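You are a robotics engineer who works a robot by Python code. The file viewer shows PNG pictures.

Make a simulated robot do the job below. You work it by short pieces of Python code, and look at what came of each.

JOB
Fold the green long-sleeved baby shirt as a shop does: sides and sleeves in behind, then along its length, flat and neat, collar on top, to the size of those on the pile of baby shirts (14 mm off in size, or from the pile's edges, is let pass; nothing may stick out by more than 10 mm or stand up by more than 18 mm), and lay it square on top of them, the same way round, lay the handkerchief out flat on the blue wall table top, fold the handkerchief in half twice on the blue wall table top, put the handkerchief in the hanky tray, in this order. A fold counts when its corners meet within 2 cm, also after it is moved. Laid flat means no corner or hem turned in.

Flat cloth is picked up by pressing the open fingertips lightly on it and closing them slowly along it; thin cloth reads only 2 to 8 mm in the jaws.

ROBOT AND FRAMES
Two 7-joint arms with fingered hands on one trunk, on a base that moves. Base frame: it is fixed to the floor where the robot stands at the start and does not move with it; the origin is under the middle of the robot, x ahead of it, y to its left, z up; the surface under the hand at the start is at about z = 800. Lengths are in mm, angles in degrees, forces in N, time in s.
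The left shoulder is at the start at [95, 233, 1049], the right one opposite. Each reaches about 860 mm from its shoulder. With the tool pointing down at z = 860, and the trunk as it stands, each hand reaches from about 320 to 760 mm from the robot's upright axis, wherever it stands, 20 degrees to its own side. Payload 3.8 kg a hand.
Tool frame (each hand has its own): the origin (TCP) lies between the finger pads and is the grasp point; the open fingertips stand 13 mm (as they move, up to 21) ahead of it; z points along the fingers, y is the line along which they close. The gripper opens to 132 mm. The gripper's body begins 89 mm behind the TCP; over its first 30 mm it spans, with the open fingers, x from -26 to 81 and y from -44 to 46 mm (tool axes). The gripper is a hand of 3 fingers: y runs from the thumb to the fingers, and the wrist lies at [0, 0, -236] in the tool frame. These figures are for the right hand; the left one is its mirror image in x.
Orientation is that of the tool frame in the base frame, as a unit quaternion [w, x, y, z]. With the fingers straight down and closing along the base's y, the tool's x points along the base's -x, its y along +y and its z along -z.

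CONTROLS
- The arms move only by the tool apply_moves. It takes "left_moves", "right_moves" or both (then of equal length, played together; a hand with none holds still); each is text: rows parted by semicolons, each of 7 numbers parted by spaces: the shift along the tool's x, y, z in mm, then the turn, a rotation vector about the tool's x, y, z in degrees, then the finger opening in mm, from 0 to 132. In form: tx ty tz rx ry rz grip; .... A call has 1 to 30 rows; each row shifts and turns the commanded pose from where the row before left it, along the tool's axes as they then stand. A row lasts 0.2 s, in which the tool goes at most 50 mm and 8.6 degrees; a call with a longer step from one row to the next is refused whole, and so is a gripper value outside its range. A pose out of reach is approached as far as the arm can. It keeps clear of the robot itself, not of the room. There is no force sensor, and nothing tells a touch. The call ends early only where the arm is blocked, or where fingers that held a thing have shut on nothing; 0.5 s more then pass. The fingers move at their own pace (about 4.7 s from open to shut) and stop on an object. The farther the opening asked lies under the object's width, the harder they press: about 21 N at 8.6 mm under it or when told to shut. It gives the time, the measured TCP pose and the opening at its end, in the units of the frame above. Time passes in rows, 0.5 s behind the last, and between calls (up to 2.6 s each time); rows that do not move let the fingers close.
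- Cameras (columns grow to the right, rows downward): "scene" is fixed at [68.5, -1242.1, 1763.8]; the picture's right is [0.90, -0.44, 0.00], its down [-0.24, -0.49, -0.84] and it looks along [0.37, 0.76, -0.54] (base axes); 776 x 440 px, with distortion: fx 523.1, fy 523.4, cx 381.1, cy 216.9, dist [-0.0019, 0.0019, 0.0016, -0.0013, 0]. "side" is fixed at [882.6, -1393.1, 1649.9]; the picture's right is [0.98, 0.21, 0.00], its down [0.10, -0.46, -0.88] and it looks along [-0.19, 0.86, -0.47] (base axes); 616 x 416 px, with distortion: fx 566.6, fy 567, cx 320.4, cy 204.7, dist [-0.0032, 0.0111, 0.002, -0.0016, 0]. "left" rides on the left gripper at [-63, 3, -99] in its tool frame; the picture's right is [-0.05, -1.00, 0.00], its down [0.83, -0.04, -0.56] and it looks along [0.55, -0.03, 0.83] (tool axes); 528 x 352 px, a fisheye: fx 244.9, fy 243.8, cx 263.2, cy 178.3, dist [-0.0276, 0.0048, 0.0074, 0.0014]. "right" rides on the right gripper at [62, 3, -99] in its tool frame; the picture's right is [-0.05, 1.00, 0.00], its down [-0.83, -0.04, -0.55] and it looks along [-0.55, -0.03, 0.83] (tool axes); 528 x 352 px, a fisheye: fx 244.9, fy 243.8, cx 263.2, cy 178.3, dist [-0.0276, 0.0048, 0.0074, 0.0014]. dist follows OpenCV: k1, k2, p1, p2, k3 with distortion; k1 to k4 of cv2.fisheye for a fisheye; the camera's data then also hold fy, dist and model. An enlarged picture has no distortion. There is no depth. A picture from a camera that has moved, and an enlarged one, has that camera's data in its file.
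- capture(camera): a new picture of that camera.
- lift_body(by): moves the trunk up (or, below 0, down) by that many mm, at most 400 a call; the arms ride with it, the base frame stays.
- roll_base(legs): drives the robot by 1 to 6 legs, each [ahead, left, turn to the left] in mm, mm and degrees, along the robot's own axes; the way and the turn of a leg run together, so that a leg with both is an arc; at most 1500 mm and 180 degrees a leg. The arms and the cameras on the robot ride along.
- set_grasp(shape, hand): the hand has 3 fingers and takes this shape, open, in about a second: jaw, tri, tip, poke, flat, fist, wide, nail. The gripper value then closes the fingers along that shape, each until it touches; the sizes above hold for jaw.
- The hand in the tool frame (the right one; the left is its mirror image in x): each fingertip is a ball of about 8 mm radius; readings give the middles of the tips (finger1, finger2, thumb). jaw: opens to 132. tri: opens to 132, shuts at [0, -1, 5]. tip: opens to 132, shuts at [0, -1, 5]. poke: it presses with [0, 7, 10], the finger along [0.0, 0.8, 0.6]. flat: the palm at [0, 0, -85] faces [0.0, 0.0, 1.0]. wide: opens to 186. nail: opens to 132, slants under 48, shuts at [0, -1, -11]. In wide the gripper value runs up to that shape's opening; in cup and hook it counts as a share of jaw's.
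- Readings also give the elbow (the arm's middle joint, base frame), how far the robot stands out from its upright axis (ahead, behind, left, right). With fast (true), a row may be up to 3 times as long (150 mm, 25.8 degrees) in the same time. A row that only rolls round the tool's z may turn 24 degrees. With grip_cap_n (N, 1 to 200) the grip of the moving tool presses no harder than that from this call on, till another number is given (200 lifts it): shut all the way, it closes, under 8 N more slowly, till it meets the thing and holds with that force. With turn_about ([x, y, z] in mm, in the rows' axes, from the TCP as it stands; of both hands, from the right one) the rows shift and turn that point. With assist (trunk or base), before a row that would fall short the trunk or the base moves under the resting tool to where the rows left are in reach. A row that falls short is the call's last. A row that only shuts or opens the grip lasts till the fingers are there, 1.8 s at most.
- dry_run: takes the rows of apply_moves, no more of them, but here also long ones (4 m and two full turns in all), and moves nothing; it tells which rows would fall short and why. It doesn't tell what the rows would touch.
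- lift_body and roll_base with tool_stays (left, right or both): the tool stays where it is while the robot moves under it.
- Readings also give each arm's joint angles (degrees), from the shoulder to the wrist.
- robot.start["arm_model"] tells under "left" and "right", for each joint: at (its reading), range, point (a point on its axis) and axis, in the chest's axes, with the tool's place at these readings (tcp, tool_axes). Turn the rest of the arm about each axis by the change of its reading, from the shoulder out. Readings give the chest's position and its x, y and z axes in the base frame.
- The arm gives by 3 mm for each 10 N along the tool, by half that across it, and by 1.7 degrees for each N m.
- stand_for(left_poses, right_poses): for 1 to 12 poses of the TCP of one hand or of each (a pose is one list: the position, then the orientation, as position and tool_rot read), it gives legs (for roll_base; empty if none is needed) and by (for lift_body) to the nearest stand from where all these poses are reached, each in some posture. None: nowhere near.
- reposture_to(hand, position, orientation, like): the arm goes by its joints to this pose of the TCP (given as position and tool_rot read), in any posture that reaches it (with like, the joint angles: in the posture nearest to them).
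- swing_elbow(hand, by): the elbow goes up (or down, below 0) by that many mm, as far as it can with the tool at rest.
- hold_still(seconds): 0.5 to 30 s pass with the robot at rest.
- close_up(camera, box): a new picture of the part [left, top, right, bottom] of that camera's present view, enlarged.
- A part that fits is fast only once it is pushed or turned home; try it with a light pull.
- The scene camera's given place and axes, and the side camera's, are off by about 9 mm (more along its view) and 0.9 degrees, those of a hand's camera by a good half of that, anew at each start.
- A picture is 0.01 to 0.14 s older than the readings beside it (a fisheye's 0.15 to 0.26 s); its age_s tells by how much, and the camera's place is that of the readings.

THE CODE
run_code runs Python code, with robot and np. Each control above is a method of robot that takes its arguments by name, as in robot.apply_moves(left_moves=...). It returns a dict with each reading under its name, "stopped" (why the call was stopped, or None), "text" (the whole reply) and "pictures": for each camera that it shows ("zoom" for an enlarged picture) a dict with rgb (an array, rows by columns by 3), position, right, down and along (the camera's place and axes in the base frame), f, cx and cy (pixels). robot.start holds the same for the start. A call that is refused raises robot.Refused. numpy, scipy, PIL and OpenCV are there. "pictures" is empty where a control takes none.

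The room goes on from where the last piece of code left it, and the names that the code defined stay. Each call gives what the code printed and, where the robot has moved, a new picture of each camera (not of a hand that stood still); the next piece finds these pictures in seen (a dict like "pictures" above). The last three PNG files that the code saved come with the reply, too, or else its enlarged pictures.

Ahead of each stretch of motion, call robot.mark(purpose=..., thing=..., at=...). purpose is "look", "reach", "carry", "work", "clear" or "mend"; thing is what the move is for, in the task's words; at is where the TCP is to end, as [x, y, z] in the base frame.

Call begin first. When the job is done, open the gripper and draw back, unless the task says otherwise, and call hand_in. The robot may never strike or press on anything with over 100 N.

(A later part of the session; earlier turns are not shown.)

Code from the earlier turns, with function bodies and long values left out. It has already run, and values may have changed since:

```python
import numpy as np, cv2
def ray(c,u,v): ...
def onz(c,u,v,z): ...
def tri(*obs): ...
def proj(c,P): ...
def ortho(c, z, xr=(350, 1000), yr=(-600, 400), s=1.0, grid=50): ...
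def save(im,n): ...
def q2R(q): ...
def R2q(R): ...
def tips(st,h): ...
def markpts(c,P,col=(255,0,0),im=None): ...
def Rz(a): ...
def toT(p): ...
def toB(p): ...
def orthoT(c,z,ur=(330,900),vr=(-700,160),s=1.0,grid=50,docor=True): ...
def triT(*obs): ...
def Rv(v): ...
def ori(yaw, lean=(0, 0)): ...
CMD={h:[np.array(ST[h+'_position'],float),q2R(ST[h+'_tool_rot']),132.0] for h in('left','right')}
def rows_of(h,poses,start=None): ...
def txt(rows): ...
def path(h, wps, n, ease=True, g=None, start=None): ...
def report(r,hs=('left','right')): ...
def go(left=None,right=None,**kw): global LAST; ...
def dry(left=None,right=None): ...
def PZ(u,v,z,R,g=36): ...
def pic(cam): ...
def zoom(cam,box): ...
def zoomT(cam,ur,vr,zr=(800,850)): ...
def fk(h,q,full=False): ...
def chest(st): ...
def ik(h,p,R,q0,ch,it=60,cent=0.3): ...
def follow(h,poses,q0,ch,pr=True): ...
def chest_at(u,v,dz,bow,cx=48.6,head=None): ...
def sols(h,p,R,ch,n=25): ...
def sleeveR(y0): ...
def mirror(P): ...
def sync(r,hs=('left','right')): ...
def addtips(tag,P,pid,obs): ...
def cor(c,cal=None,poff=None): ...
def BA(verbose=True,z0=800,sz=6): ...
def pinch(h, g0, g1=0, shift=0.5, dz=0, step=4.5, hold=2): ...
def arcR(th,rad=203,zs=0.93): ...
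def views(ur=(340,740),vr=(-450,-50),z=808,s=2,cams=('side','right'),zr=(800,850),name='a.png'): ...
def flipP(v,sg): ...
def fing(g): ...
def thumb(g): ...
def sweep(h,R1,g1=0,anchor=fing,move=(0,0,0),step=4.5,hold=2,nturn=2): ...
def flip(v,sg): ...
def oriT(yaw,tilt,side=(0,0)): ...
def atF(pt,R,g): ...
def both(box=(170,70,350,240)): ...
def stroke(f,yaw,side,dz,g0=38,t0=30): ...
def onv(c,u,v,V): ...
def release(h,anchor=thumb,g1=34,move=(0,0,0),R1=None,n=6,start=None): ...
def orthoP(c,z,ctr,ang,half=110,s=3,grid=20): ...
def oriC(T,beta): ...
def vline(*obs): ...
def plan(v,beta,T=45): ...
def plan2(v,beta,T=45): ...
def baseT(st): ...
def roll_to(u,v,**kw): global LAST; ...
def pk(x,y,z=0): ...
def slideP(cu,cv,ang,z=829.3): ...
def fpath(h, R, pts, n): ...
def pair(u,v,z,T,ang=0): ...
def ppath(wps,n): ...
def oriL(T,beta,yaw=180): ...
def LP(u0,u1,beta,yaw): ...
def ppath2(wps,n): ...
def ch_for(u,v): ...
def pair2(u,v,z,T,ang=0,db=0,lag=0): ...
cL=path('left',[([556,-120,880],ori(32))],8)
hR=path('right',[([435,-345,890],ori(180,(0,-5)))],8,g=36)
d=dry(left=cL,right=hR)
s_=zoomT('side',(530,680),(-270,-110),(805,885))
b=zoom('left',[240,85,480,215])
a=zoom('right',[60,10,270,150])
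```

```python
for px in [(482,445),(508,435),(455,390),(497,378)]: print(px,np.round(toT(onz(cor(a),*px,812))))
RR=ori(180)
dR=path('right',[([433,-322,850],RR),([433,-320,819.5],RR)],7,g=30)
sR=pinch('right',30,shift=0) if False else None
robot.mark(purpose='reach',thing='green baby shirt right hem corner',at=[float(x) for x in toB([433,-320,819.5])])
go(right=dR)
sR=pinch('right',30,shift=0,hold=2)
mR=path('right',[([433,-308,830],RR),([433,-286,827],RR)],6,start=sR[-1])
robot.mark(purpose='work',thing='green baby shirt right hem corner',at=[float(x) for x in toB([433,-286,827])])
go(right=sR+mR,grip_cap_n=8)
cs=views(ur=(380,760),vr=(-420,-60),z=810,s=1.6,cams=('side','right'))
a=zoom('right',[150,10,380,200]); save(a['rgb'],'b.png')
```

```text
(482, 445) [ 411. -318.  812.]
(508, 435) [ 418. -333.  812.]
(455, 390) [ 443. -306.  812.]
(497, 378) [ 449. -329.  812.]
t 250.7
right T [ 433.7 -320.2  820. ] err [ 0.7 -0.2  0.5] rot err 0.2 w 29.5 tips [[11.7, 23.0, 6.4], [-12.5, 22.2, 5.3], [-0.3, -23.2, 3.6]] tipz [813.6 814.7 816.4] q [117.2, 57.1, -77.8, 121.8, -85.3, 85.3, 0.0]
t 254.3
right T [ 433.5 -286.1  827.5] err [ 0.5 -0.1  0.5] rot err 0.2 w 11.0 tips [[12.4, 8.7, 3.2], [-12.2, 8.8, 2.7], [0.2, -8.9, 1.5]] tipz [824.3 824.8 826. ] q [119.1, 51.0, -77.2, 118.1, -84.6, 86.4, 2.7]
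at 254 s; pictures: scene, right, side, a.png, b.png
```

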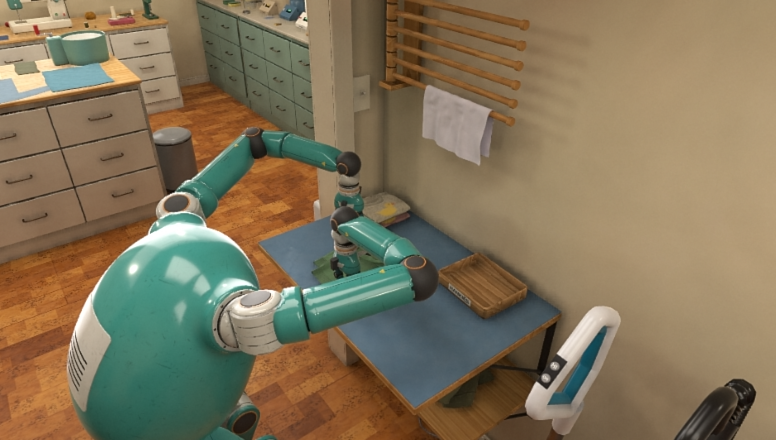

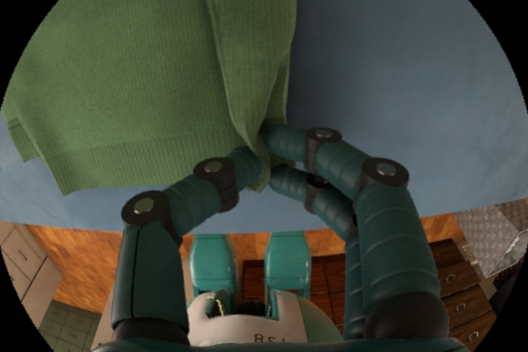

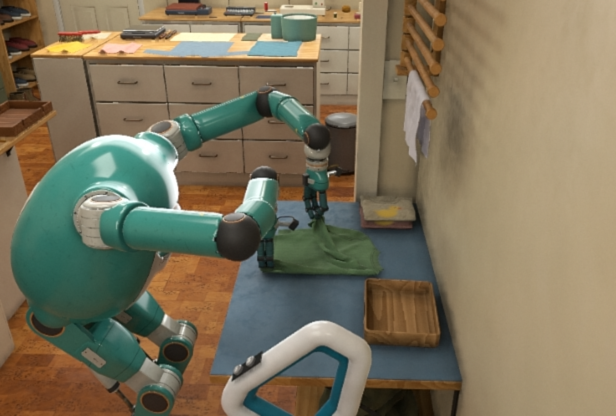

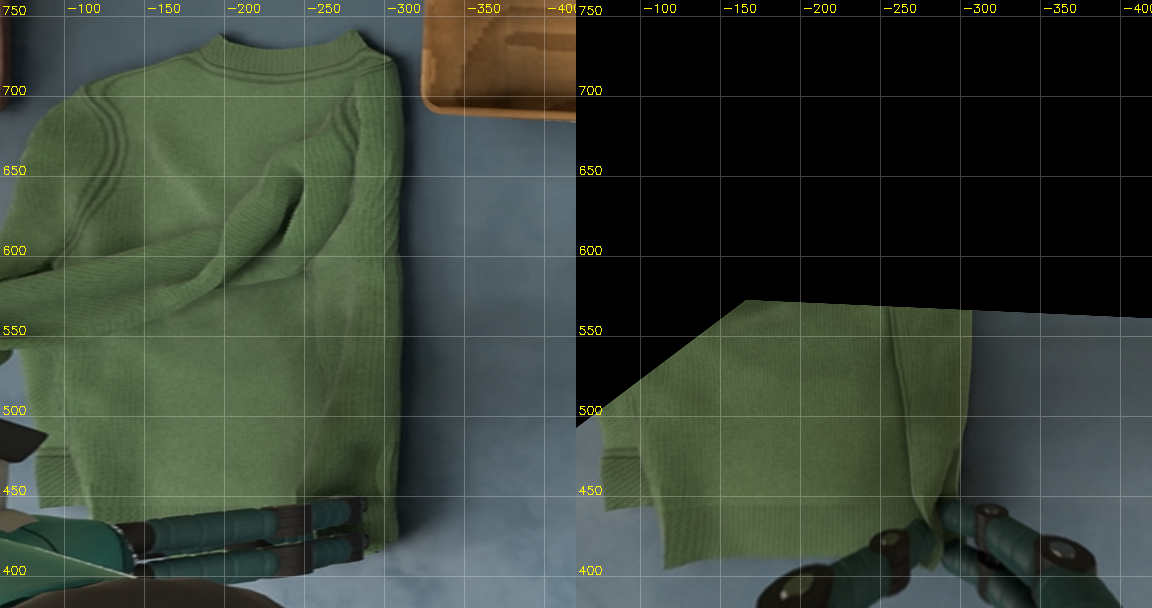

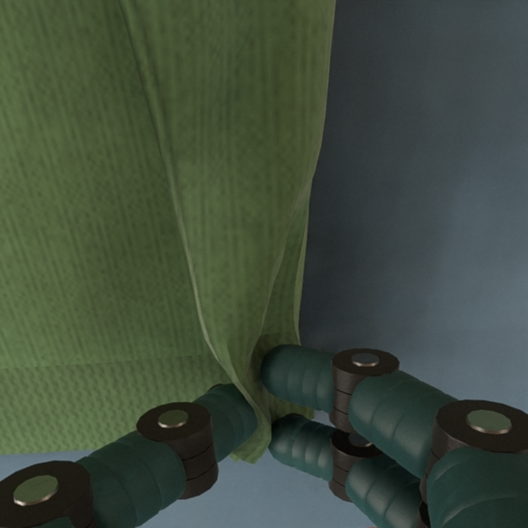

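```python
mid=lambda g: np.array([0,0,5.0])
relR=release('right',anchor=mid,g1=26,move=(0,0,8),n=4)
pr_=toT(relR[-1][0])
upR=path('right',[(pr_+[0,-3,35],RR),([470,-400,905],ori(160,(0,-8))),([540,-500,925],ori(120,(0,-10)))],16,g=36,start=relR[-1])
hold=[tuple(CMD['left'])]*8
tL=path('left',[([522,-165,893],ori(52)),([487,-222,888],ori(76)),([468,-268,858],ori(92)),([463,-280,828],ori(97))],16)
d=dry(left=hold+tL,right=relR+upR+[upR[-1]]*4)
if 'every row' in d['text']:
    robot.mark(purpose='work',thing='green baby shirt right sleeve',at=[float(x) for x in toB([463,-280,828])])
    go(left=hold+tL,right=relR+upR)
    cs=views(ur=(380,760),vr=(-420,-60),z=810,s=1.6,cams=('side','scene','right'))
    s_=zoomT('side',(400,740),(-400,-100),(800,870)); save(s_['rgb'],'b.png')
```

```text
every row is in reach
left fingertips at the last pose, as now bent (base frame): [[497.0, -181.0, 825.0], [505.0, -204.0, 825.0], [512.0, -189.0, 827.0]]
right fingertips at the last pose, as now bent (base frame): [[625.0, -405.0, 921.0], [609.0, -388.0, 924.0], [630.0, -386.0, 926.0]]
t 259.4
left T [ 463.9 -280.6  828.4] err [ 0.9 -0.6  0.4] rot err 0.1 w 2.6 tips [[-12.7, 7.3, 3.8], [12.5, 6.8, 3.9], [0.1, -4.9, 1.8]] tipz [824.6 824.5 826.6] q [134.6, 37.9, -93.9, 101.4, -74.8, 73.9, 96.0]
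right T [ 541.  -499.6  926.8] err [1.  0.4 1.8] rot err 0.2 w 35.5 tips [[12.6, 26.1, 5.8], [-12.8, 25.5, 5.1], [-0.1, -26.7, 3.6]] tipz [916.9 921.4 925.6] q [117.6, 83.5, -71.3, 99.9, -69.3, 90.0, 14.5]
at 259 s; pictures: scene, right, left, side, a.png, b.png
```

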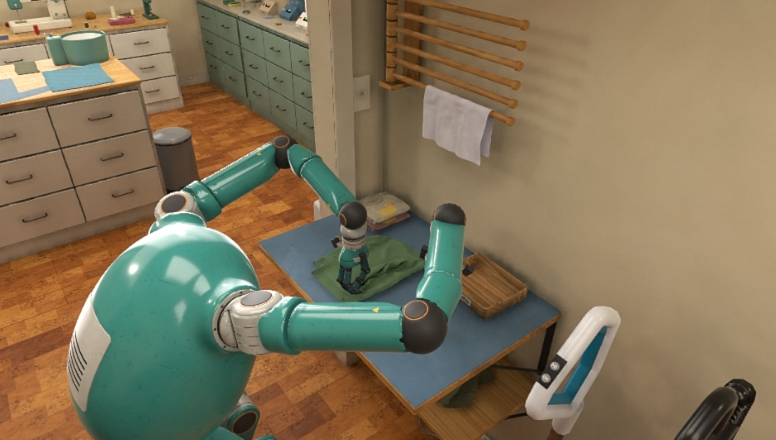

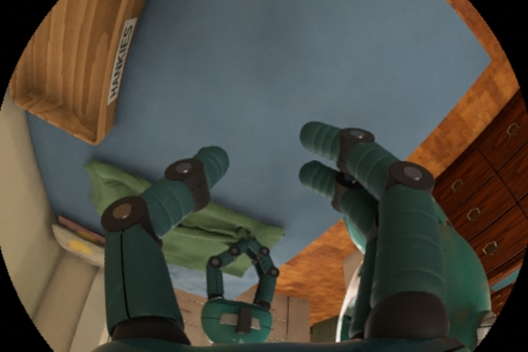

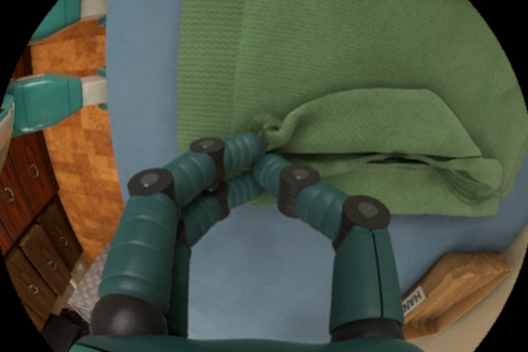

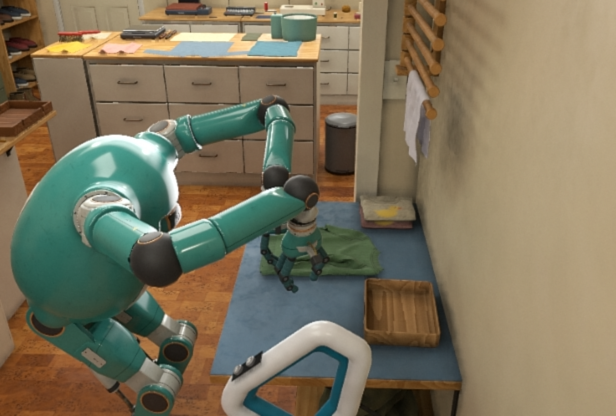

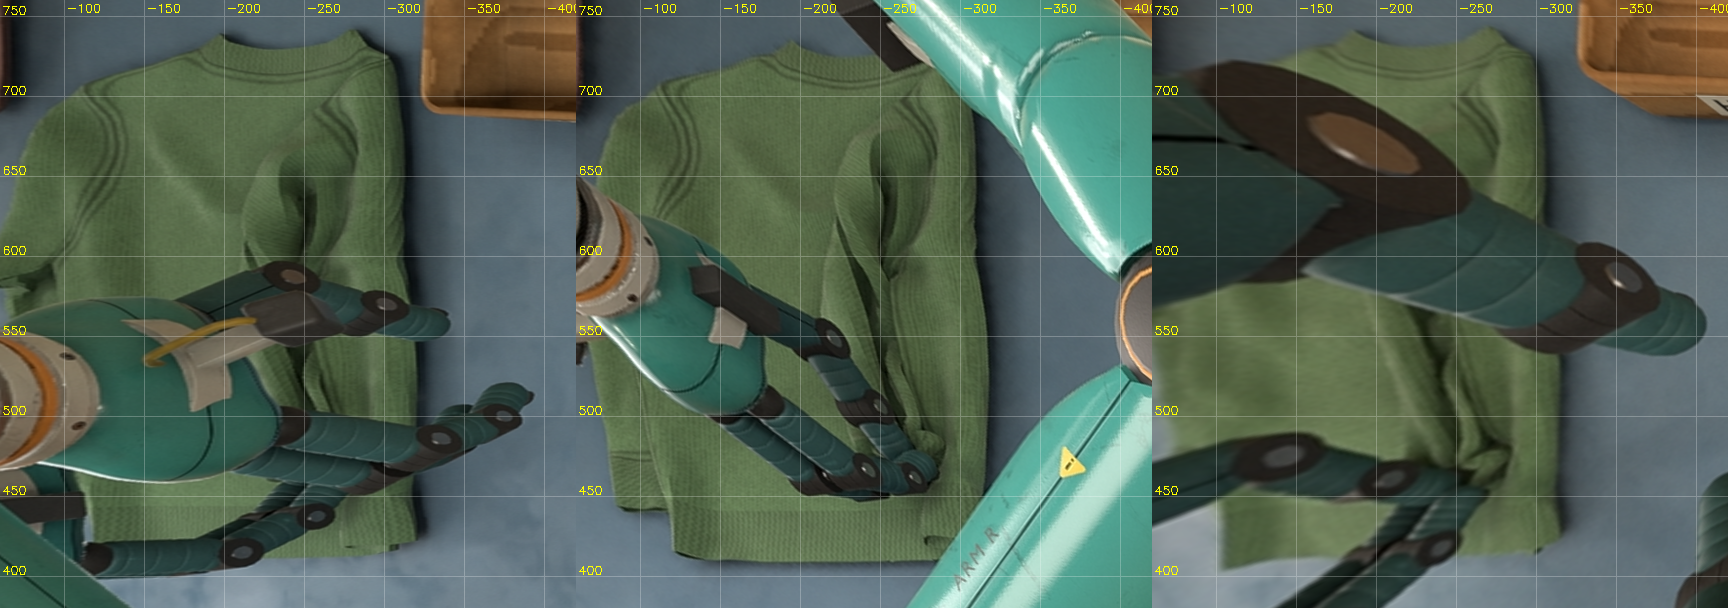

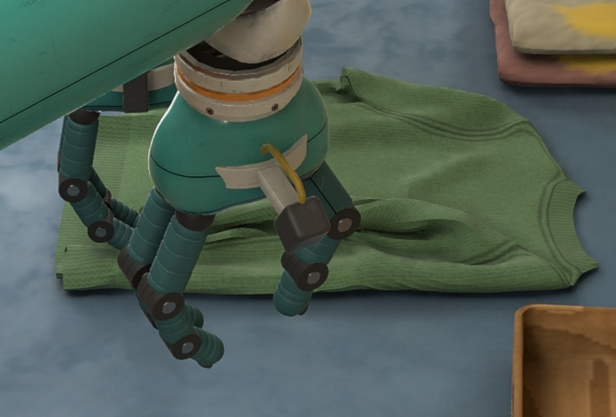

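```python
b=zoom('left',[230,60,510,230]); sc=zoomT('scene',(430,730),(-320,-200),(800,840))
save(b['rgb'],'a.png'); save(sc['rgb'],'b.png')
save(orthoT(b,815,(400,740),(-340,-170),3),'c.png')
```

```text
at 259 s; pictures: a.png, b.png, c.png
```

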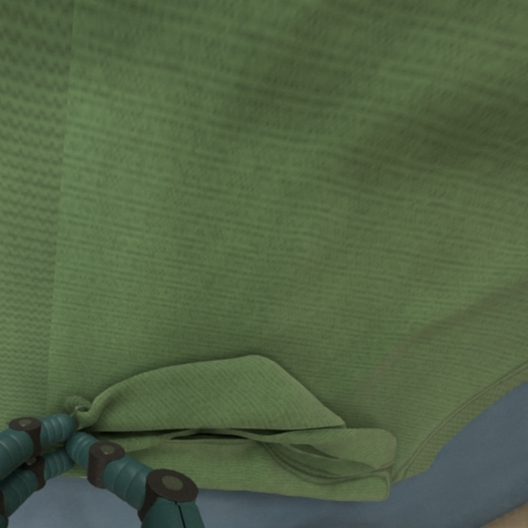

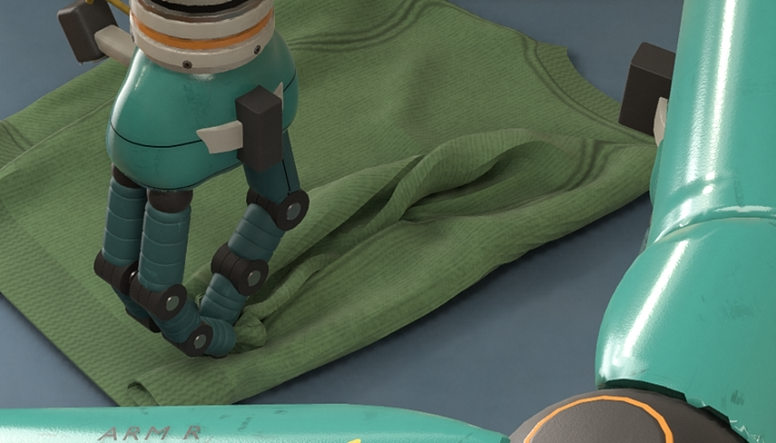

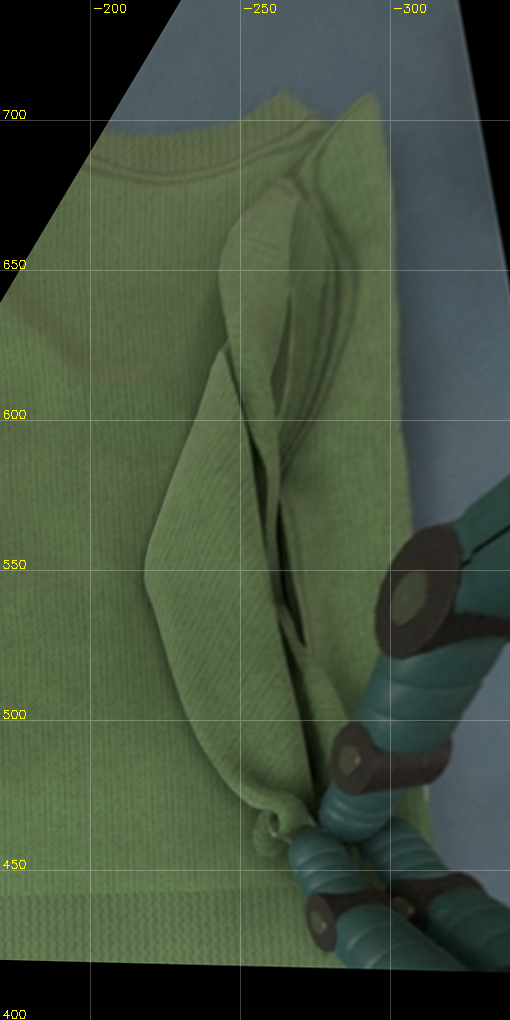

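```python
pl0=path('left',[([456,-282,824],ori(97))],2)
relL=release('left',anchor=thumb,g1=30,move=(0,0,7),n=5,start=pl0[-1])
pl=toT(relL[-1][0])
upL=path('left',[(pl+[0,0,35],ori(97)),([450,-170,915],ori(60,(0,5))),([500,90,925],ori(10,(0,10)))],18,g=30,start=relL[-1])
L_=pl0+relL+upL
wait=[tuple(CMD['right'])]*13
toR=path('right',[([490,-330,930],ori(100,(0,-10))),([468,-125,900],ori(90,(0,-10)))],16,g=36)
R_=wait+toR
d=dry(left=L_+[L_[-1]]*4,right=R_)
if 'every row' in d['text']:
    robot.mark(purpose='reach',thing='green baby shirt left cuff',at=[float(x) for x in toB([470,-97,817])])
    go(left=L_,right=R_)
    cs=views(ur=(380,760),vr=(-360,0),z=810,s=1.6,cams=('side','right','left'))
    s_=zoomT('side',(400,740),(-340,-40),(800,850)); save(s_['rgb'],'b.png')
```

```text
every row is in reach
left fingertips at the last pose, as now bent (base frame): [[483.0, 190.0, 920.0], [461.0, 181.0, 921.0], [476.0, 175.0, 924.0]]
right fingertips at the last pose, as now bent (base frame): [[460.0, -52.0, 894.0], [456.0, -29.0, 898.0], [510.0, -31.0, 897.0]]
t 265.6
left T [499.1  89.6 924.7] err [-0.9 -0.4 -0.3] rot err 0.4 w 30.0 tips [[-12.5, 23.3, 4.8], [12.0, 23.3, 5.0], [-0.5, -24.1, 3.3]] tipz [915.5 916.2 925.6] q [121.6, 99.2, -80.0, 106.3, -65.1, 87.9, -44.4]
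right T [ 467.9 -124.8  900.4] err [-0.1  0.2  0.4] rot err 0.3 w 35.8 tips [[12.6, 26.1, 5.8], [-12.8, 25.5, 5.1], [-0.1, -26.7, 3.6]] tipz [892.6 897.7 896.8] q [132.8, 31.6, -78.5, 91.0, -74.8, 79.6, 87.7]
at 266 s; pictures: scene, right, left, side, a.png, b.png
```

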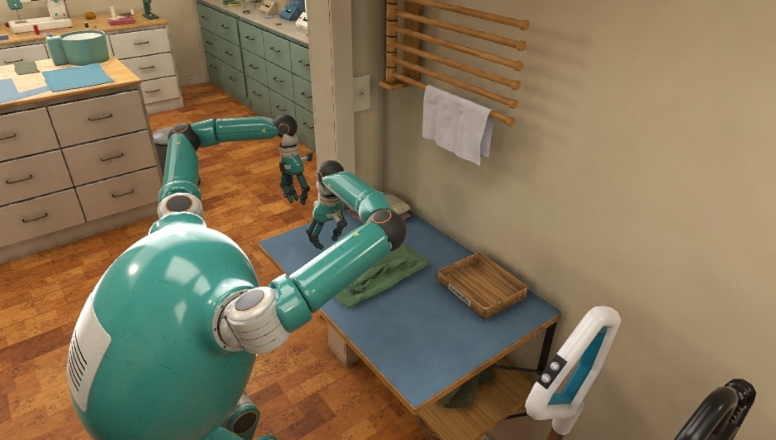

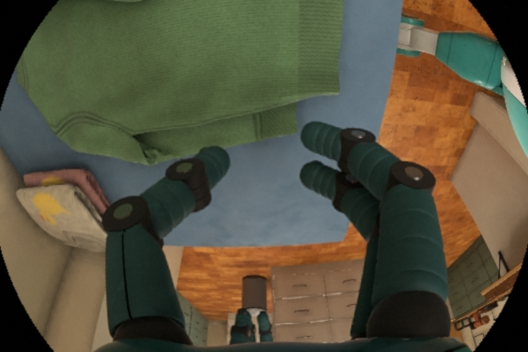

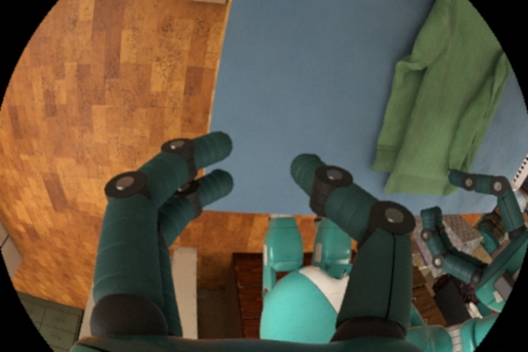

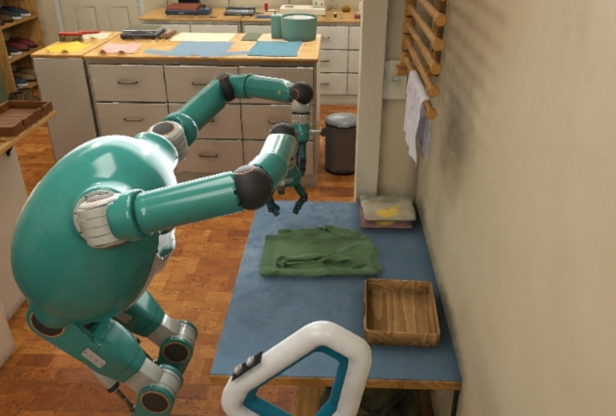

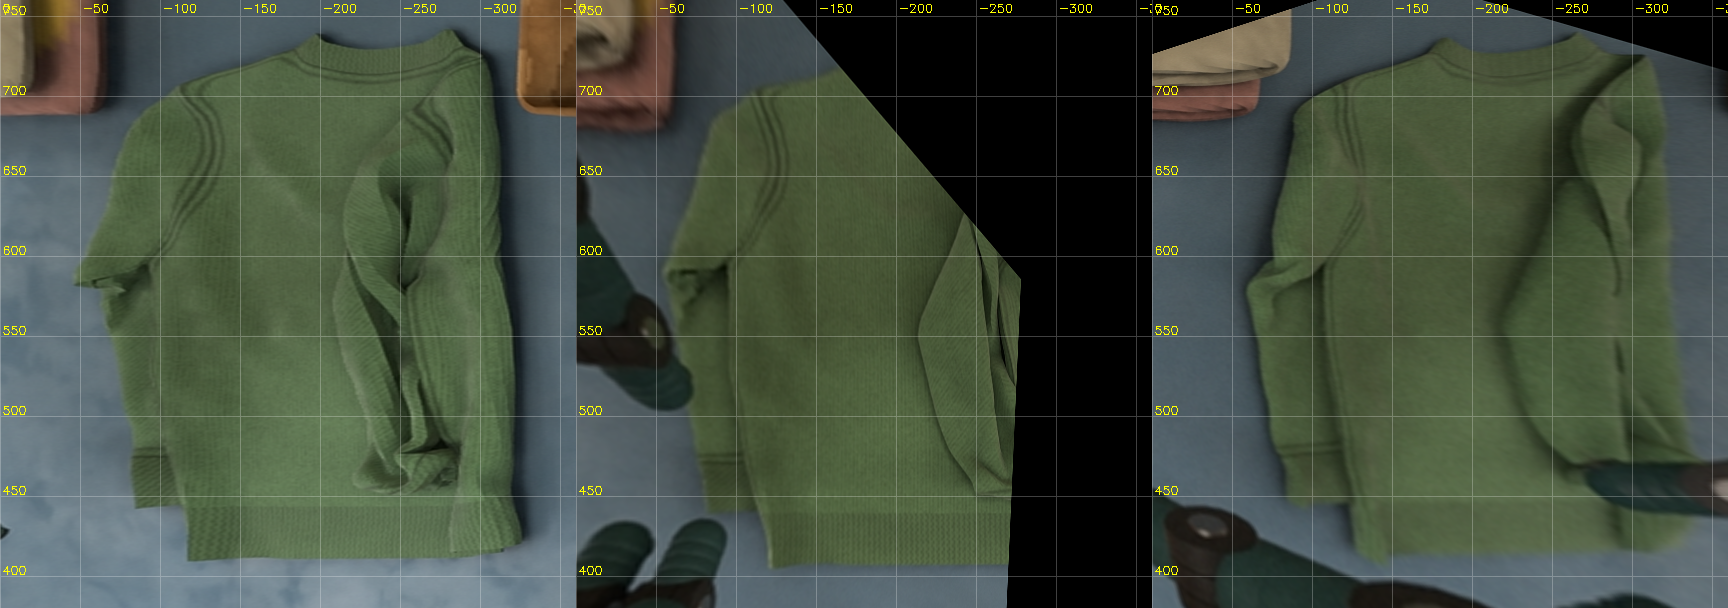

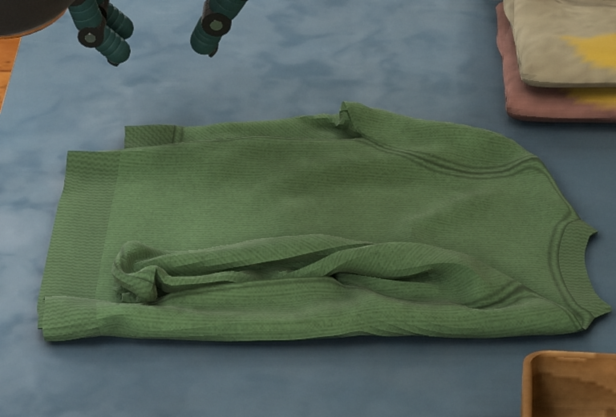

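```python
s1=zoomT('side',(435,560),(-300,-210),(805,830)); sc=zoomT('scene',(435,560),(-300,-210),(805,830)); a=zoom('right',[100,100,240,190])
save(s1['rgb'],'a.png'); save(sc['rgb'],'b.png'); 
b=zoom('left',[370,20,500,200]); save(np.hstack([b['rgb'],a['rgb']]),'c.png')
```

```text
at 266 s; pictures: a.png, b.png, c.png
```

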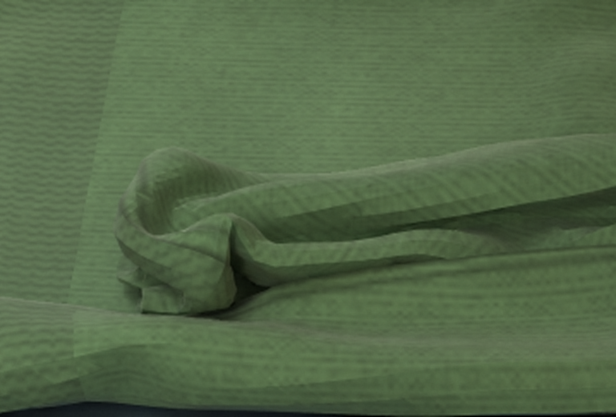

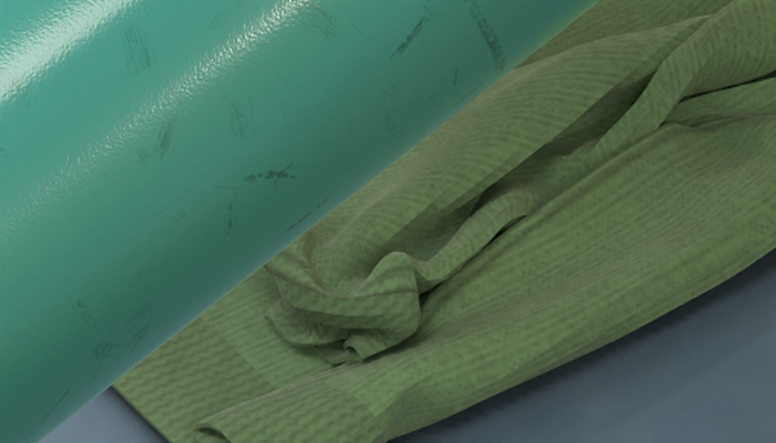

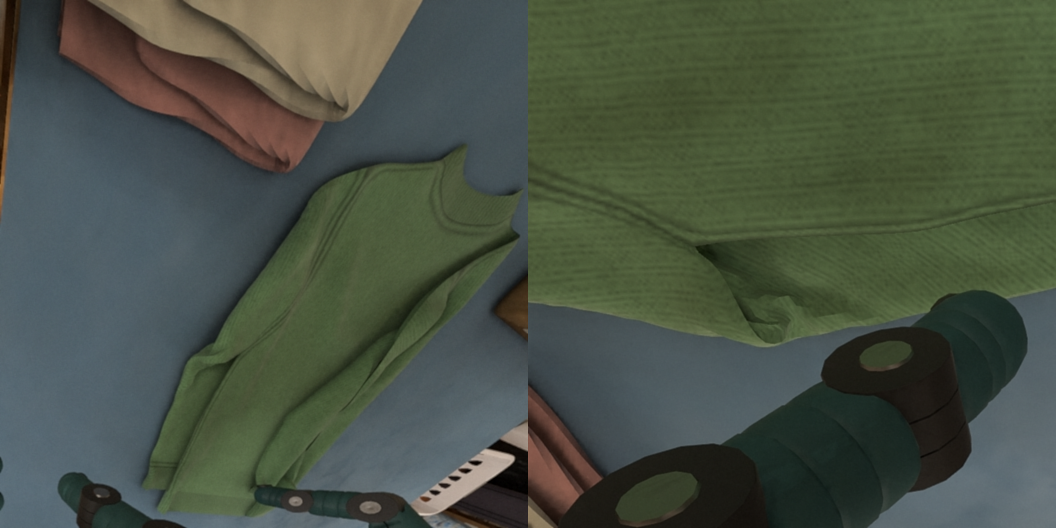

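```python
RA=ori(-12,(0,0)); RB=ori(180,(0,0))
hL=path('left',[([590,-30,905],ori(-5,(0,5))),([622,-76,858],RA)],14,g=26)
hR=path('right',[([466,-112,885],ori(150,(0,-5))),([465,-108,858],RB)],14,g=28)
d=dry(left=hL,right=hR)
if 'every row' in d['text']:
    robot.mark(purpose='reach',thing='green baby shirt left side',at=[float(x) for x in toB([465,-108,817])])
    go(left=hL,right=hR)
    a=zoom('right',[164,20,364,200]); b=zoom('left',[164,40,364,240]); save(np.hstack([b['rgb'],a['rgb']]),'a.png')
    save(np.hstack([orthoT(b,812,(560,700),(-150,-20),4,grid=20),orthoT(a,806,(400,540),(-170,-40),4,grid=20)]),'b.png')
```

```text
every row is in reach
left fingertips at the last pose, as now bent (base frame): [[638.0, 62.0, 853.0], [614.0, 63.0, 853.0], [625.0, 16.0, 854.0]]
right fingertips at the last pose, as now bent (base frame): [[494.0, -43.0, 854.0], [470.0, -48.0, 854.0], [472.0, 7.0, 855.0]]
t 268.8
left T [621.6 -76.6 857.9] err [-0.4 -0.6 -0.1] rot err 0.2 w 25.4 tips [[-12.4, 21.1, 4.7], [12.1, 20.9, 5.8], [0.3, -22.3, 4.0]] tipz [853.2 852.1 853.9] q [122.5, 58.8, -83.9, 81.4, -78.7, 87.5, -52.2]
right T [ 465.4 -107.8  858.8] err [0.4 0.2 0.8] rot err 0.3 w 28.6 tips [[11.8, 22.3, 5.2], [-12.1, 22.5, 4.6], [-0.2, -22.9, 4.7]] tipz [853.6 854.2 854.1] q [129.5, 20.4, -77.6, 81.5, -81.1, 89.2, -1.7]
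at 269 s; pictures: scene, right, left, side, a.png, b.png
```

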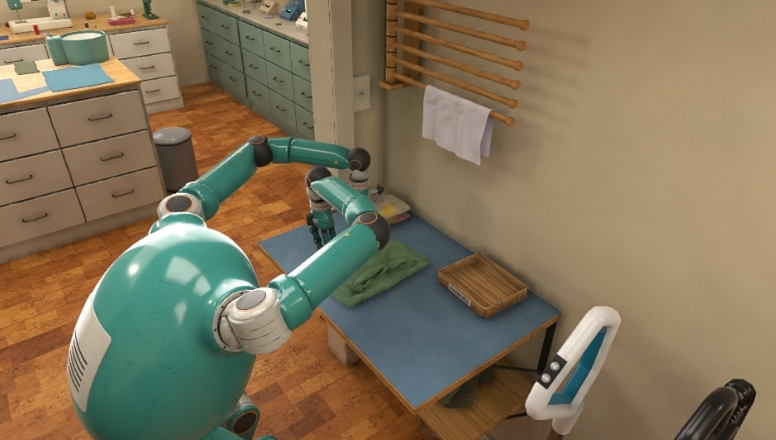

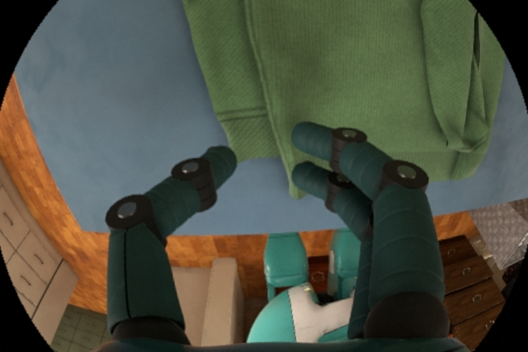

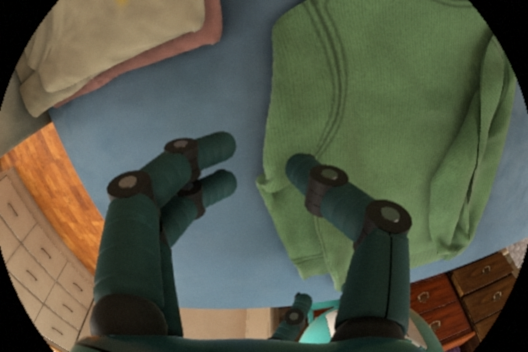

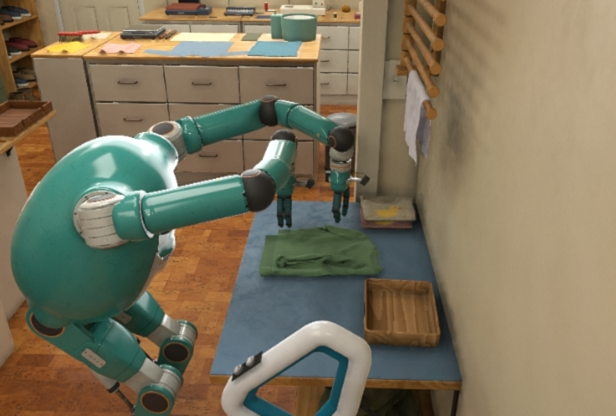

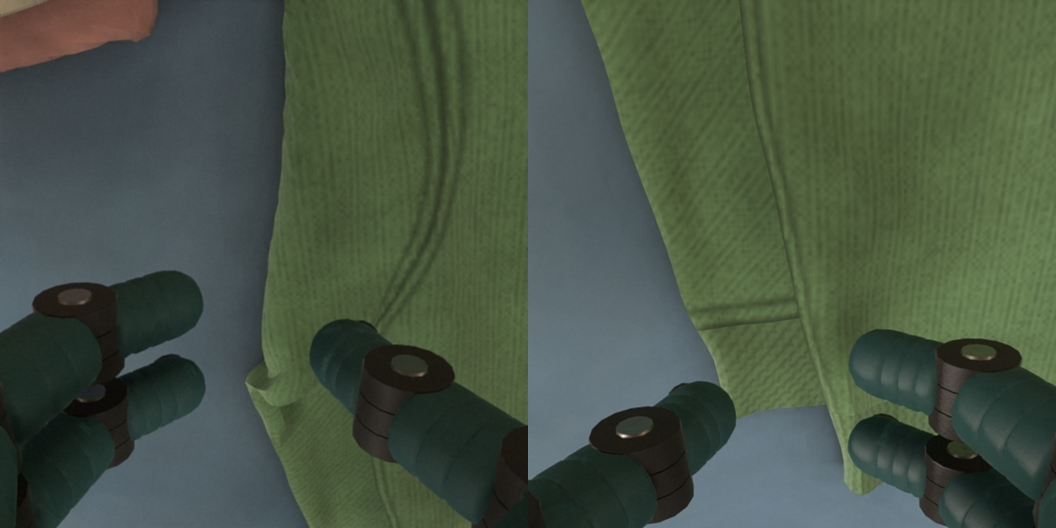

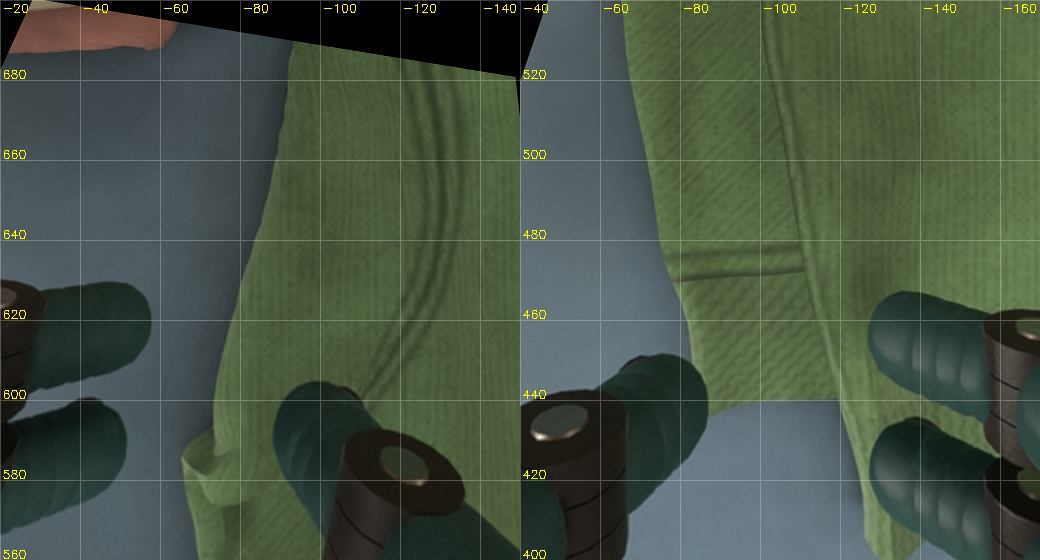

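```python
dL=path('left',[([620,-88,818.5],RA)],6,g=26); dR=path('right',[([465,-107.5,817.3],RB)],6,g=29)
go(left=dL,right=dR)
sL=pinch('left',26,shift=0.5); sR=pinch('right',29,shift=-0.5)
n=max(len(sL),len(sR)); sL+=[sL[-1]]*(n-len(sL)); sR+=[sR[-1]]*(n-len(sR))
uL=path('left',[([618,-112,842],ori(-10,(0,-6)))],4,start=sL[-1]); uR=path('right',[([465,-128,836],ori(180,(0,-6)))],4,start=sR[-1])
robot.mark(purpose='work',thing='green baby shirt left side',at=[float(x) for x in toB([465,-186,826])])
go(left=sL+uL,right=sR+uR,grip_cap_n=12)
a=zoom('right',[164,40,364,240]); b=zoom('left',[164,40,364,240]); save(np.hstack([b['rgb'],a['rgb']]),'a.png')
s_=zoomT('side',(400,740),(-340,-40),(800,850)); save(s_['rgb'],'b.png')
```

```text
t 270.2
left T [619.7 -87.6 819.5] err [-0.3  0.4  1. ] rot err 0.2 w 25.4 tips [[-12.4, 21.1, 4.7], [12.1, 20.9, 5.8], [0.1, -21.4, 3.7]] tipz [814.8 813.7 815.8] q [119.2, 56.9, -84.7, 82.2, -81.0, 83.8, -50.3]
right T [ 465.4 -107.1  819.4] err [0.4 0.4 2.1] rot err 0.2 w 30.5 tips [[11.8, 22.3, 5.2], [-12.1, 22.5, 4.6], [-0.6, -24.5, 4.7]] tipz [814.3 814.8 814.7] q [126.2, 19.4, -80.0, 82.1, -84.3, 86.1, -1.0]
t 273.6
left T [ 618.2 -111.9  842.5] err [0.2 0.1 0.5] rot err 0.4 w 3.4 tips [[-12.2, 8.2, 4.8], [11.6, 7.5, 4.6], [0.6, -6.9, 2.5]] tipz [838.4 838.9 839.3] q [123.6, 51.0, -86.2, 79.4, -82.0, 89.7, -44.4]
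right T [ 465.4 -127.7  836.7] err [0.4 0.3 0.7] rot err 0.4 w 7.0 tips [[12.0, 7.7, 3.8], [-12.0, 6.9, 2.9], [0.3, -7.5, 0.9]] tipz [832.2 833.1 836.6] q [125.1, 27.6, -78.2, 91.4, -83.8, 81.8, 0.0]
at 274 s; pictures: scene, right, left, side, a.png, b.png
```

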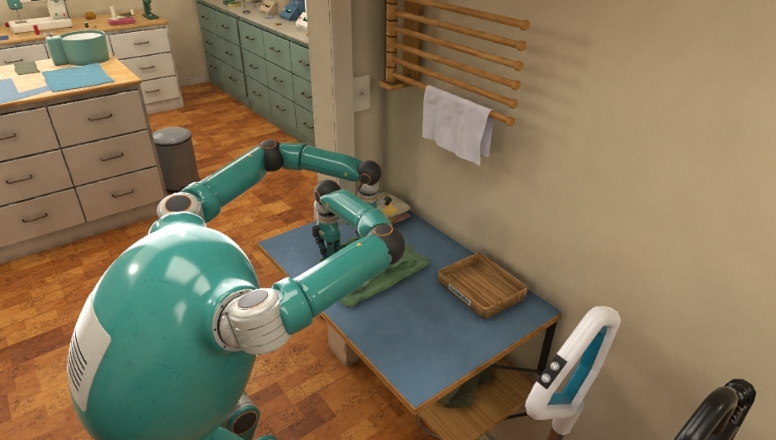

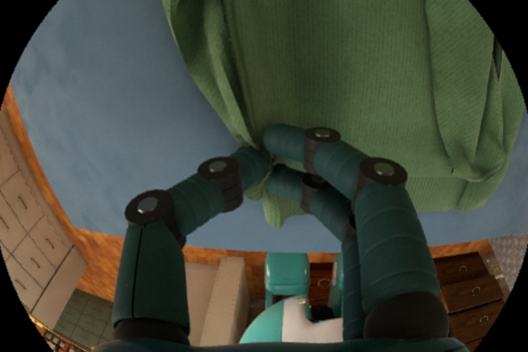

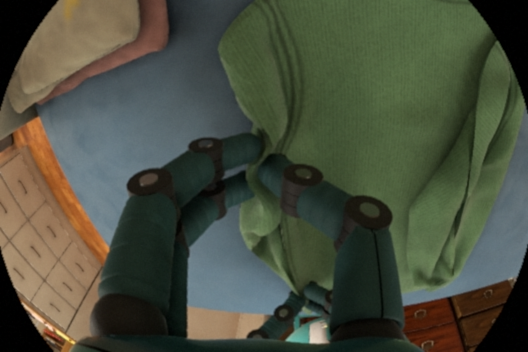

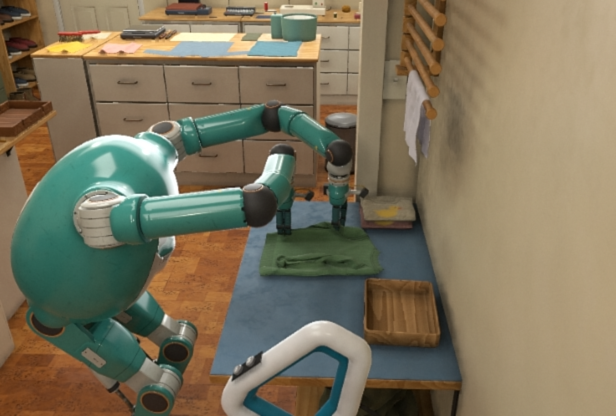

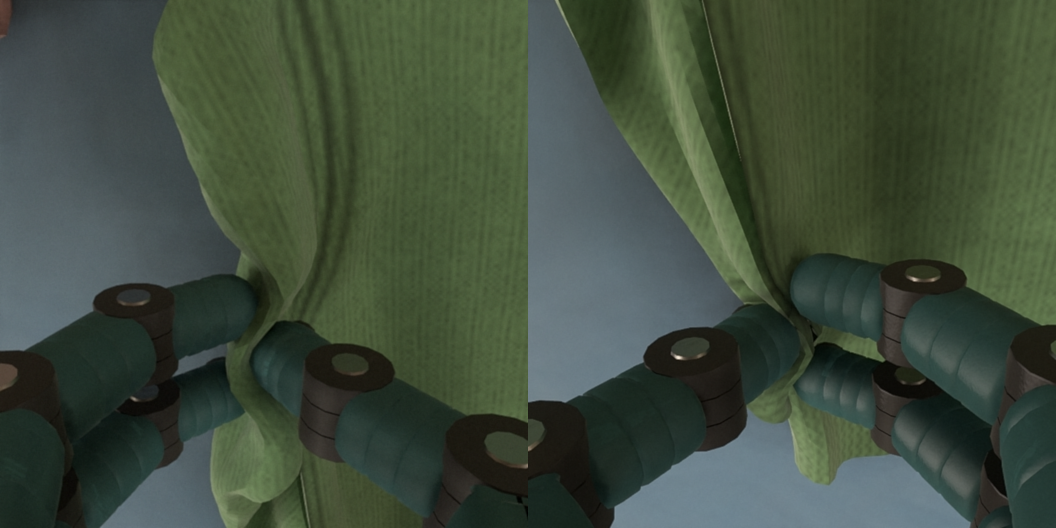

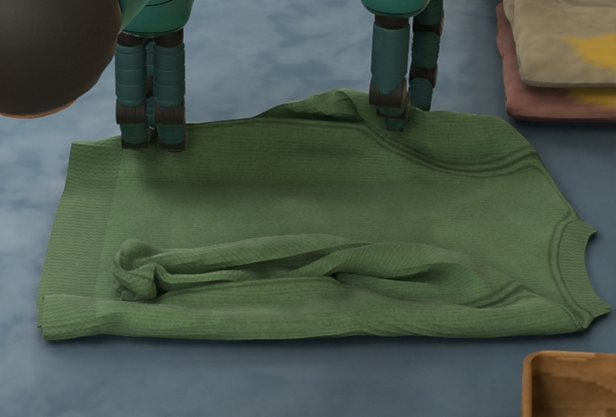

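```python
fL=path('left',[([620,-150,858],ori(-4,(0,-14))),([622,-187,850],ori(4,(0,-22))),([622,-206,834],ori(8,(0,-26)))],10)
fR=path('right',[([464,-155,844],ori(180,(0,-16))),([463,-180,838],ori(180,(0,-26))),([463,-191,829],ori(180,(0,-32)))],10)
d=dry(left=fL,right=fR)
if 'every row' in d['text']:
    go(left=fL,right=fR)
    cs=views(ur=(380,760),vr=(-360,-40),z=810,s=1.6,cams=('side','scene','left'))
    a=zoom('right',[140,20,380,260]); b=zoom('left',[140,20,380,260]); save(np.hstack([b['rgb'],a['rgb']]),'b.png')
```

```text
every row is in reach
left fingertips at the last pose, as now bent (base frame): [[658.0, -75.0, 834.0], [635.0, -83.0, 833.0], [652.0, -93.0, 830.0]]
right fingertips at the last pose, as now bent (base frame): [[503.0, -104.0, 822.0], [480.0, -109.0, 823.0], [489.0, -96.0, 833.0]]
t 276.1
left T [ 622.5 -205.8  834.5] err [0.5 0.2 0.5] rot err 0.2 w 3.4 tips [[-11.5, 8.0, 4.3], [11.6, 7.5, 4.6], [0.6, -6.9, 2.5]] tipz [834.8 832.9 829.2] q [129.2, 20.6, -95.5, 50.9, -84.9, 101.8, -26.6]
right T [ 463.2 -190.5  830. ] err [0.2 0.5 1. ] rot err 0.2 w 4.8 tips [[12.0, 7.7, 3.8], [-11.6, 6.9, 4.4], [0.5, -8.2, 2.3]] tipz [822.7 822.6 832.4] q [107.0, 52.7, -69.8, 115.0, -89.4, 59.4, -5.1]
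at 276 s; pictures: scene, right, left, side, a.png, b.png
```

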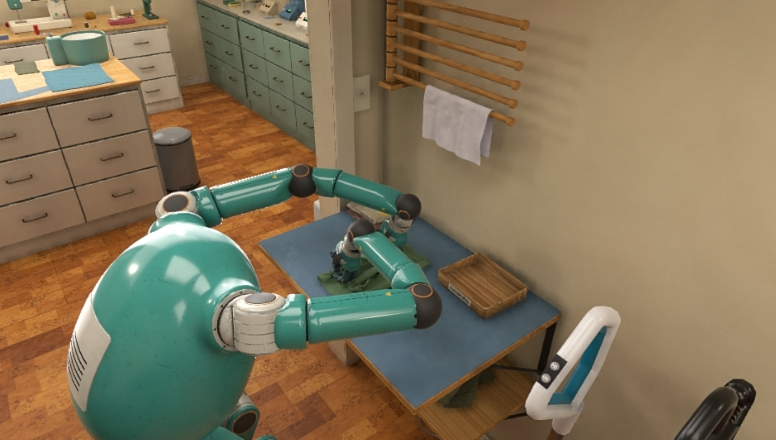

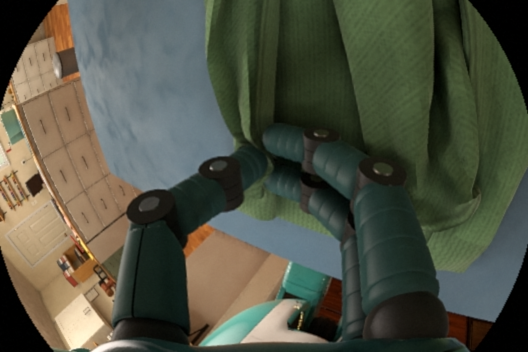

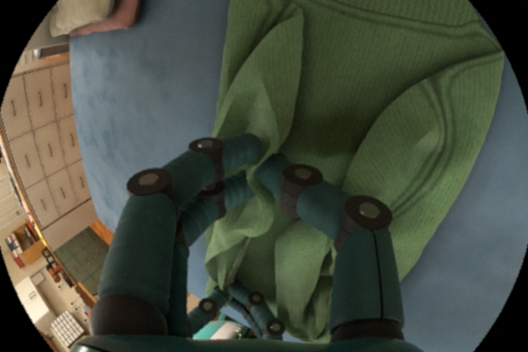

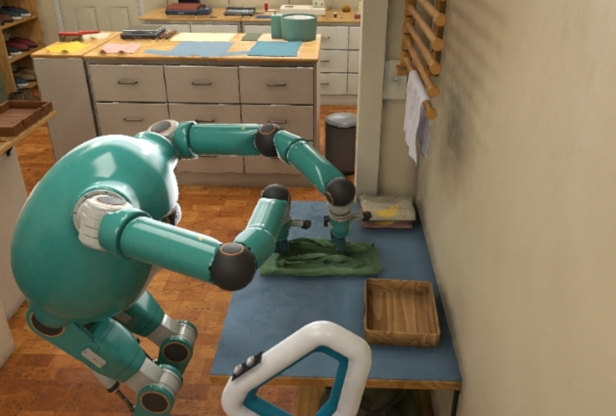

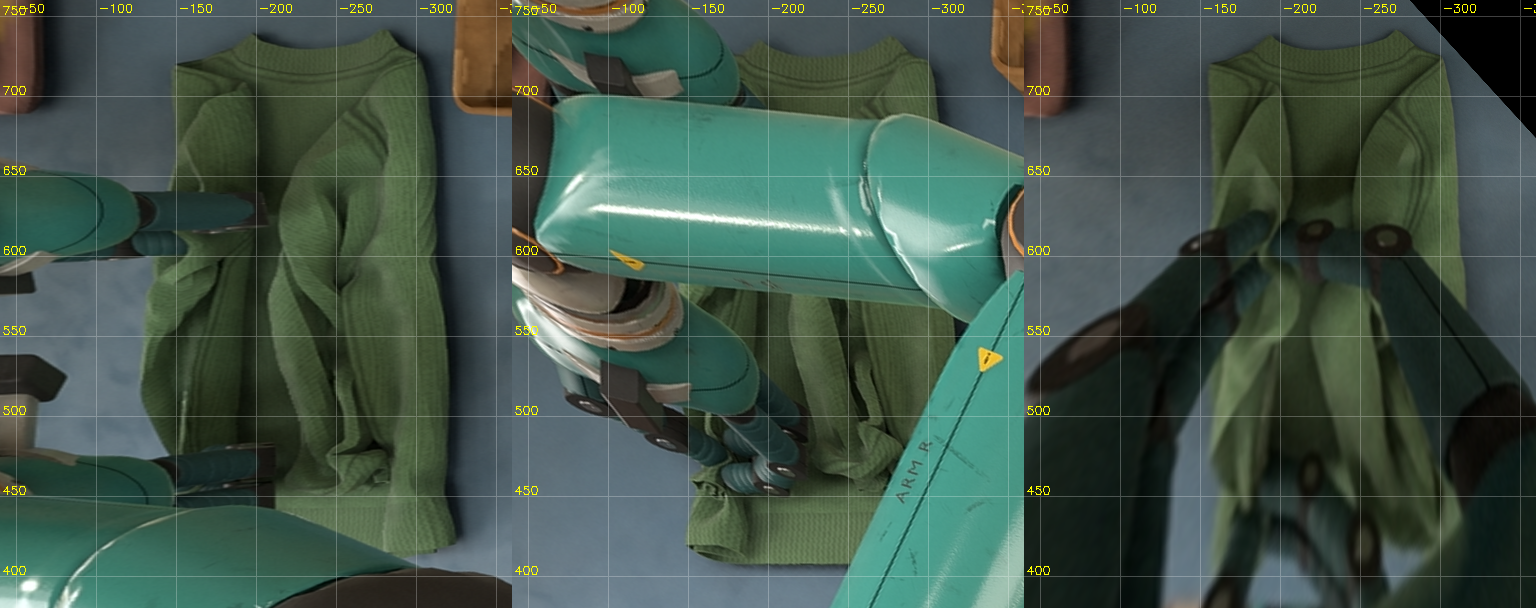

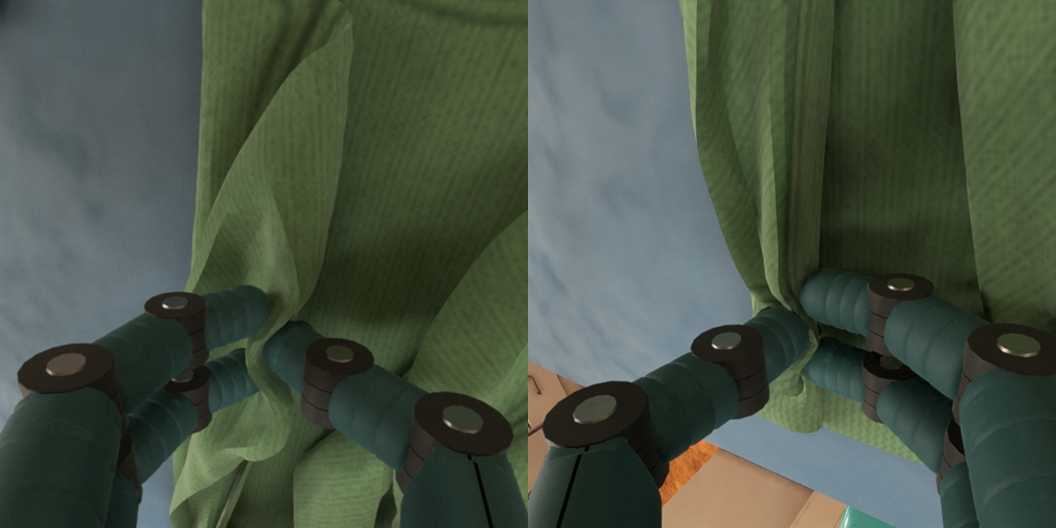

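```python
relL=release('left',anchor=mid,g1=24,move=(0,-3,10),R1=ori(8,(0,-18)),n=4); relR=release('right',anchor=mid,g1=24,move=(0,-3,12),R1=ori(180,(0,-22)),n=4)
pl=toT(relL[-1][0]); pr_=toT(relR[-1][0])
upL=path('left',[(pl+[0,-8,35],ori(5,(0,-12))),([590,-150,925],ori(0,(0,5)))],12,g=30,start=relL[-1])
upR=path('right',[(pr_+[0,-10,35],ori(175,(0,-18))),([462,-275,905],ori(130,(0,-8)))],12,g=30,start=relR[-1])
d=dry(left=relL+upL,right=relR+upR)
if 'every row' in d['text']:
    robot.mark(purpose='clear',thing='green baby shirt',at=[float(x) for x in toB([462,-275,905])])
    go(left=relL+upL,right=relR+upR)
    cs=views(ur=(380,760),vr=(-360,-100),z=815,s=2,cams=('side','right','left'))
    s_=zoomT('side',(400,740),(-330,-130),(800,850)); save(s_['rgb'],'b.png')
```

```text
every row is in reach
left fingertips at the last pose, as now bent (base frame): [[618.0, -29.0, 921.0], [595.0, -34.0, 920.0], [609.0, -46.0, 924.0]]
right fingertips at the last pose, as now bent (base frame): [[509.0, -198.0, 900.0], [491.0, -182.0, 903.0], [509.0, -179.0, 905.0]]
t 279.8
left T [ 590.1 -150.5  926. ] err [ 0.1 -0.5  1. ] rot err 0.4 w 29.5 tips [[-11.7, 22.8, 5.4], [12.3, 23.1, 4.6], [-0.2, -23.9, 3.8]] tipz [918.6 919.4 924.3] q [127.7, 55.3, -78.1, 84.2, -73.4, 91.1, -31.2]
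right T [ 462.1 -274.4  905.8] err [0.1 0.6 0.8] rot err 0.3 w 29.0 tips [[11.9, 22.6, 4.7], [-11.6, 22.8, 4.9], [-0.7, -24.1, 3.4]] tipz [898.  900.3 904.5] q [125.8, 55.7, -73.4, 111.8, -74.4, 84.5, 44.3]
at 280 s; pictures: scene, right, left, side, a.png, b.png
```

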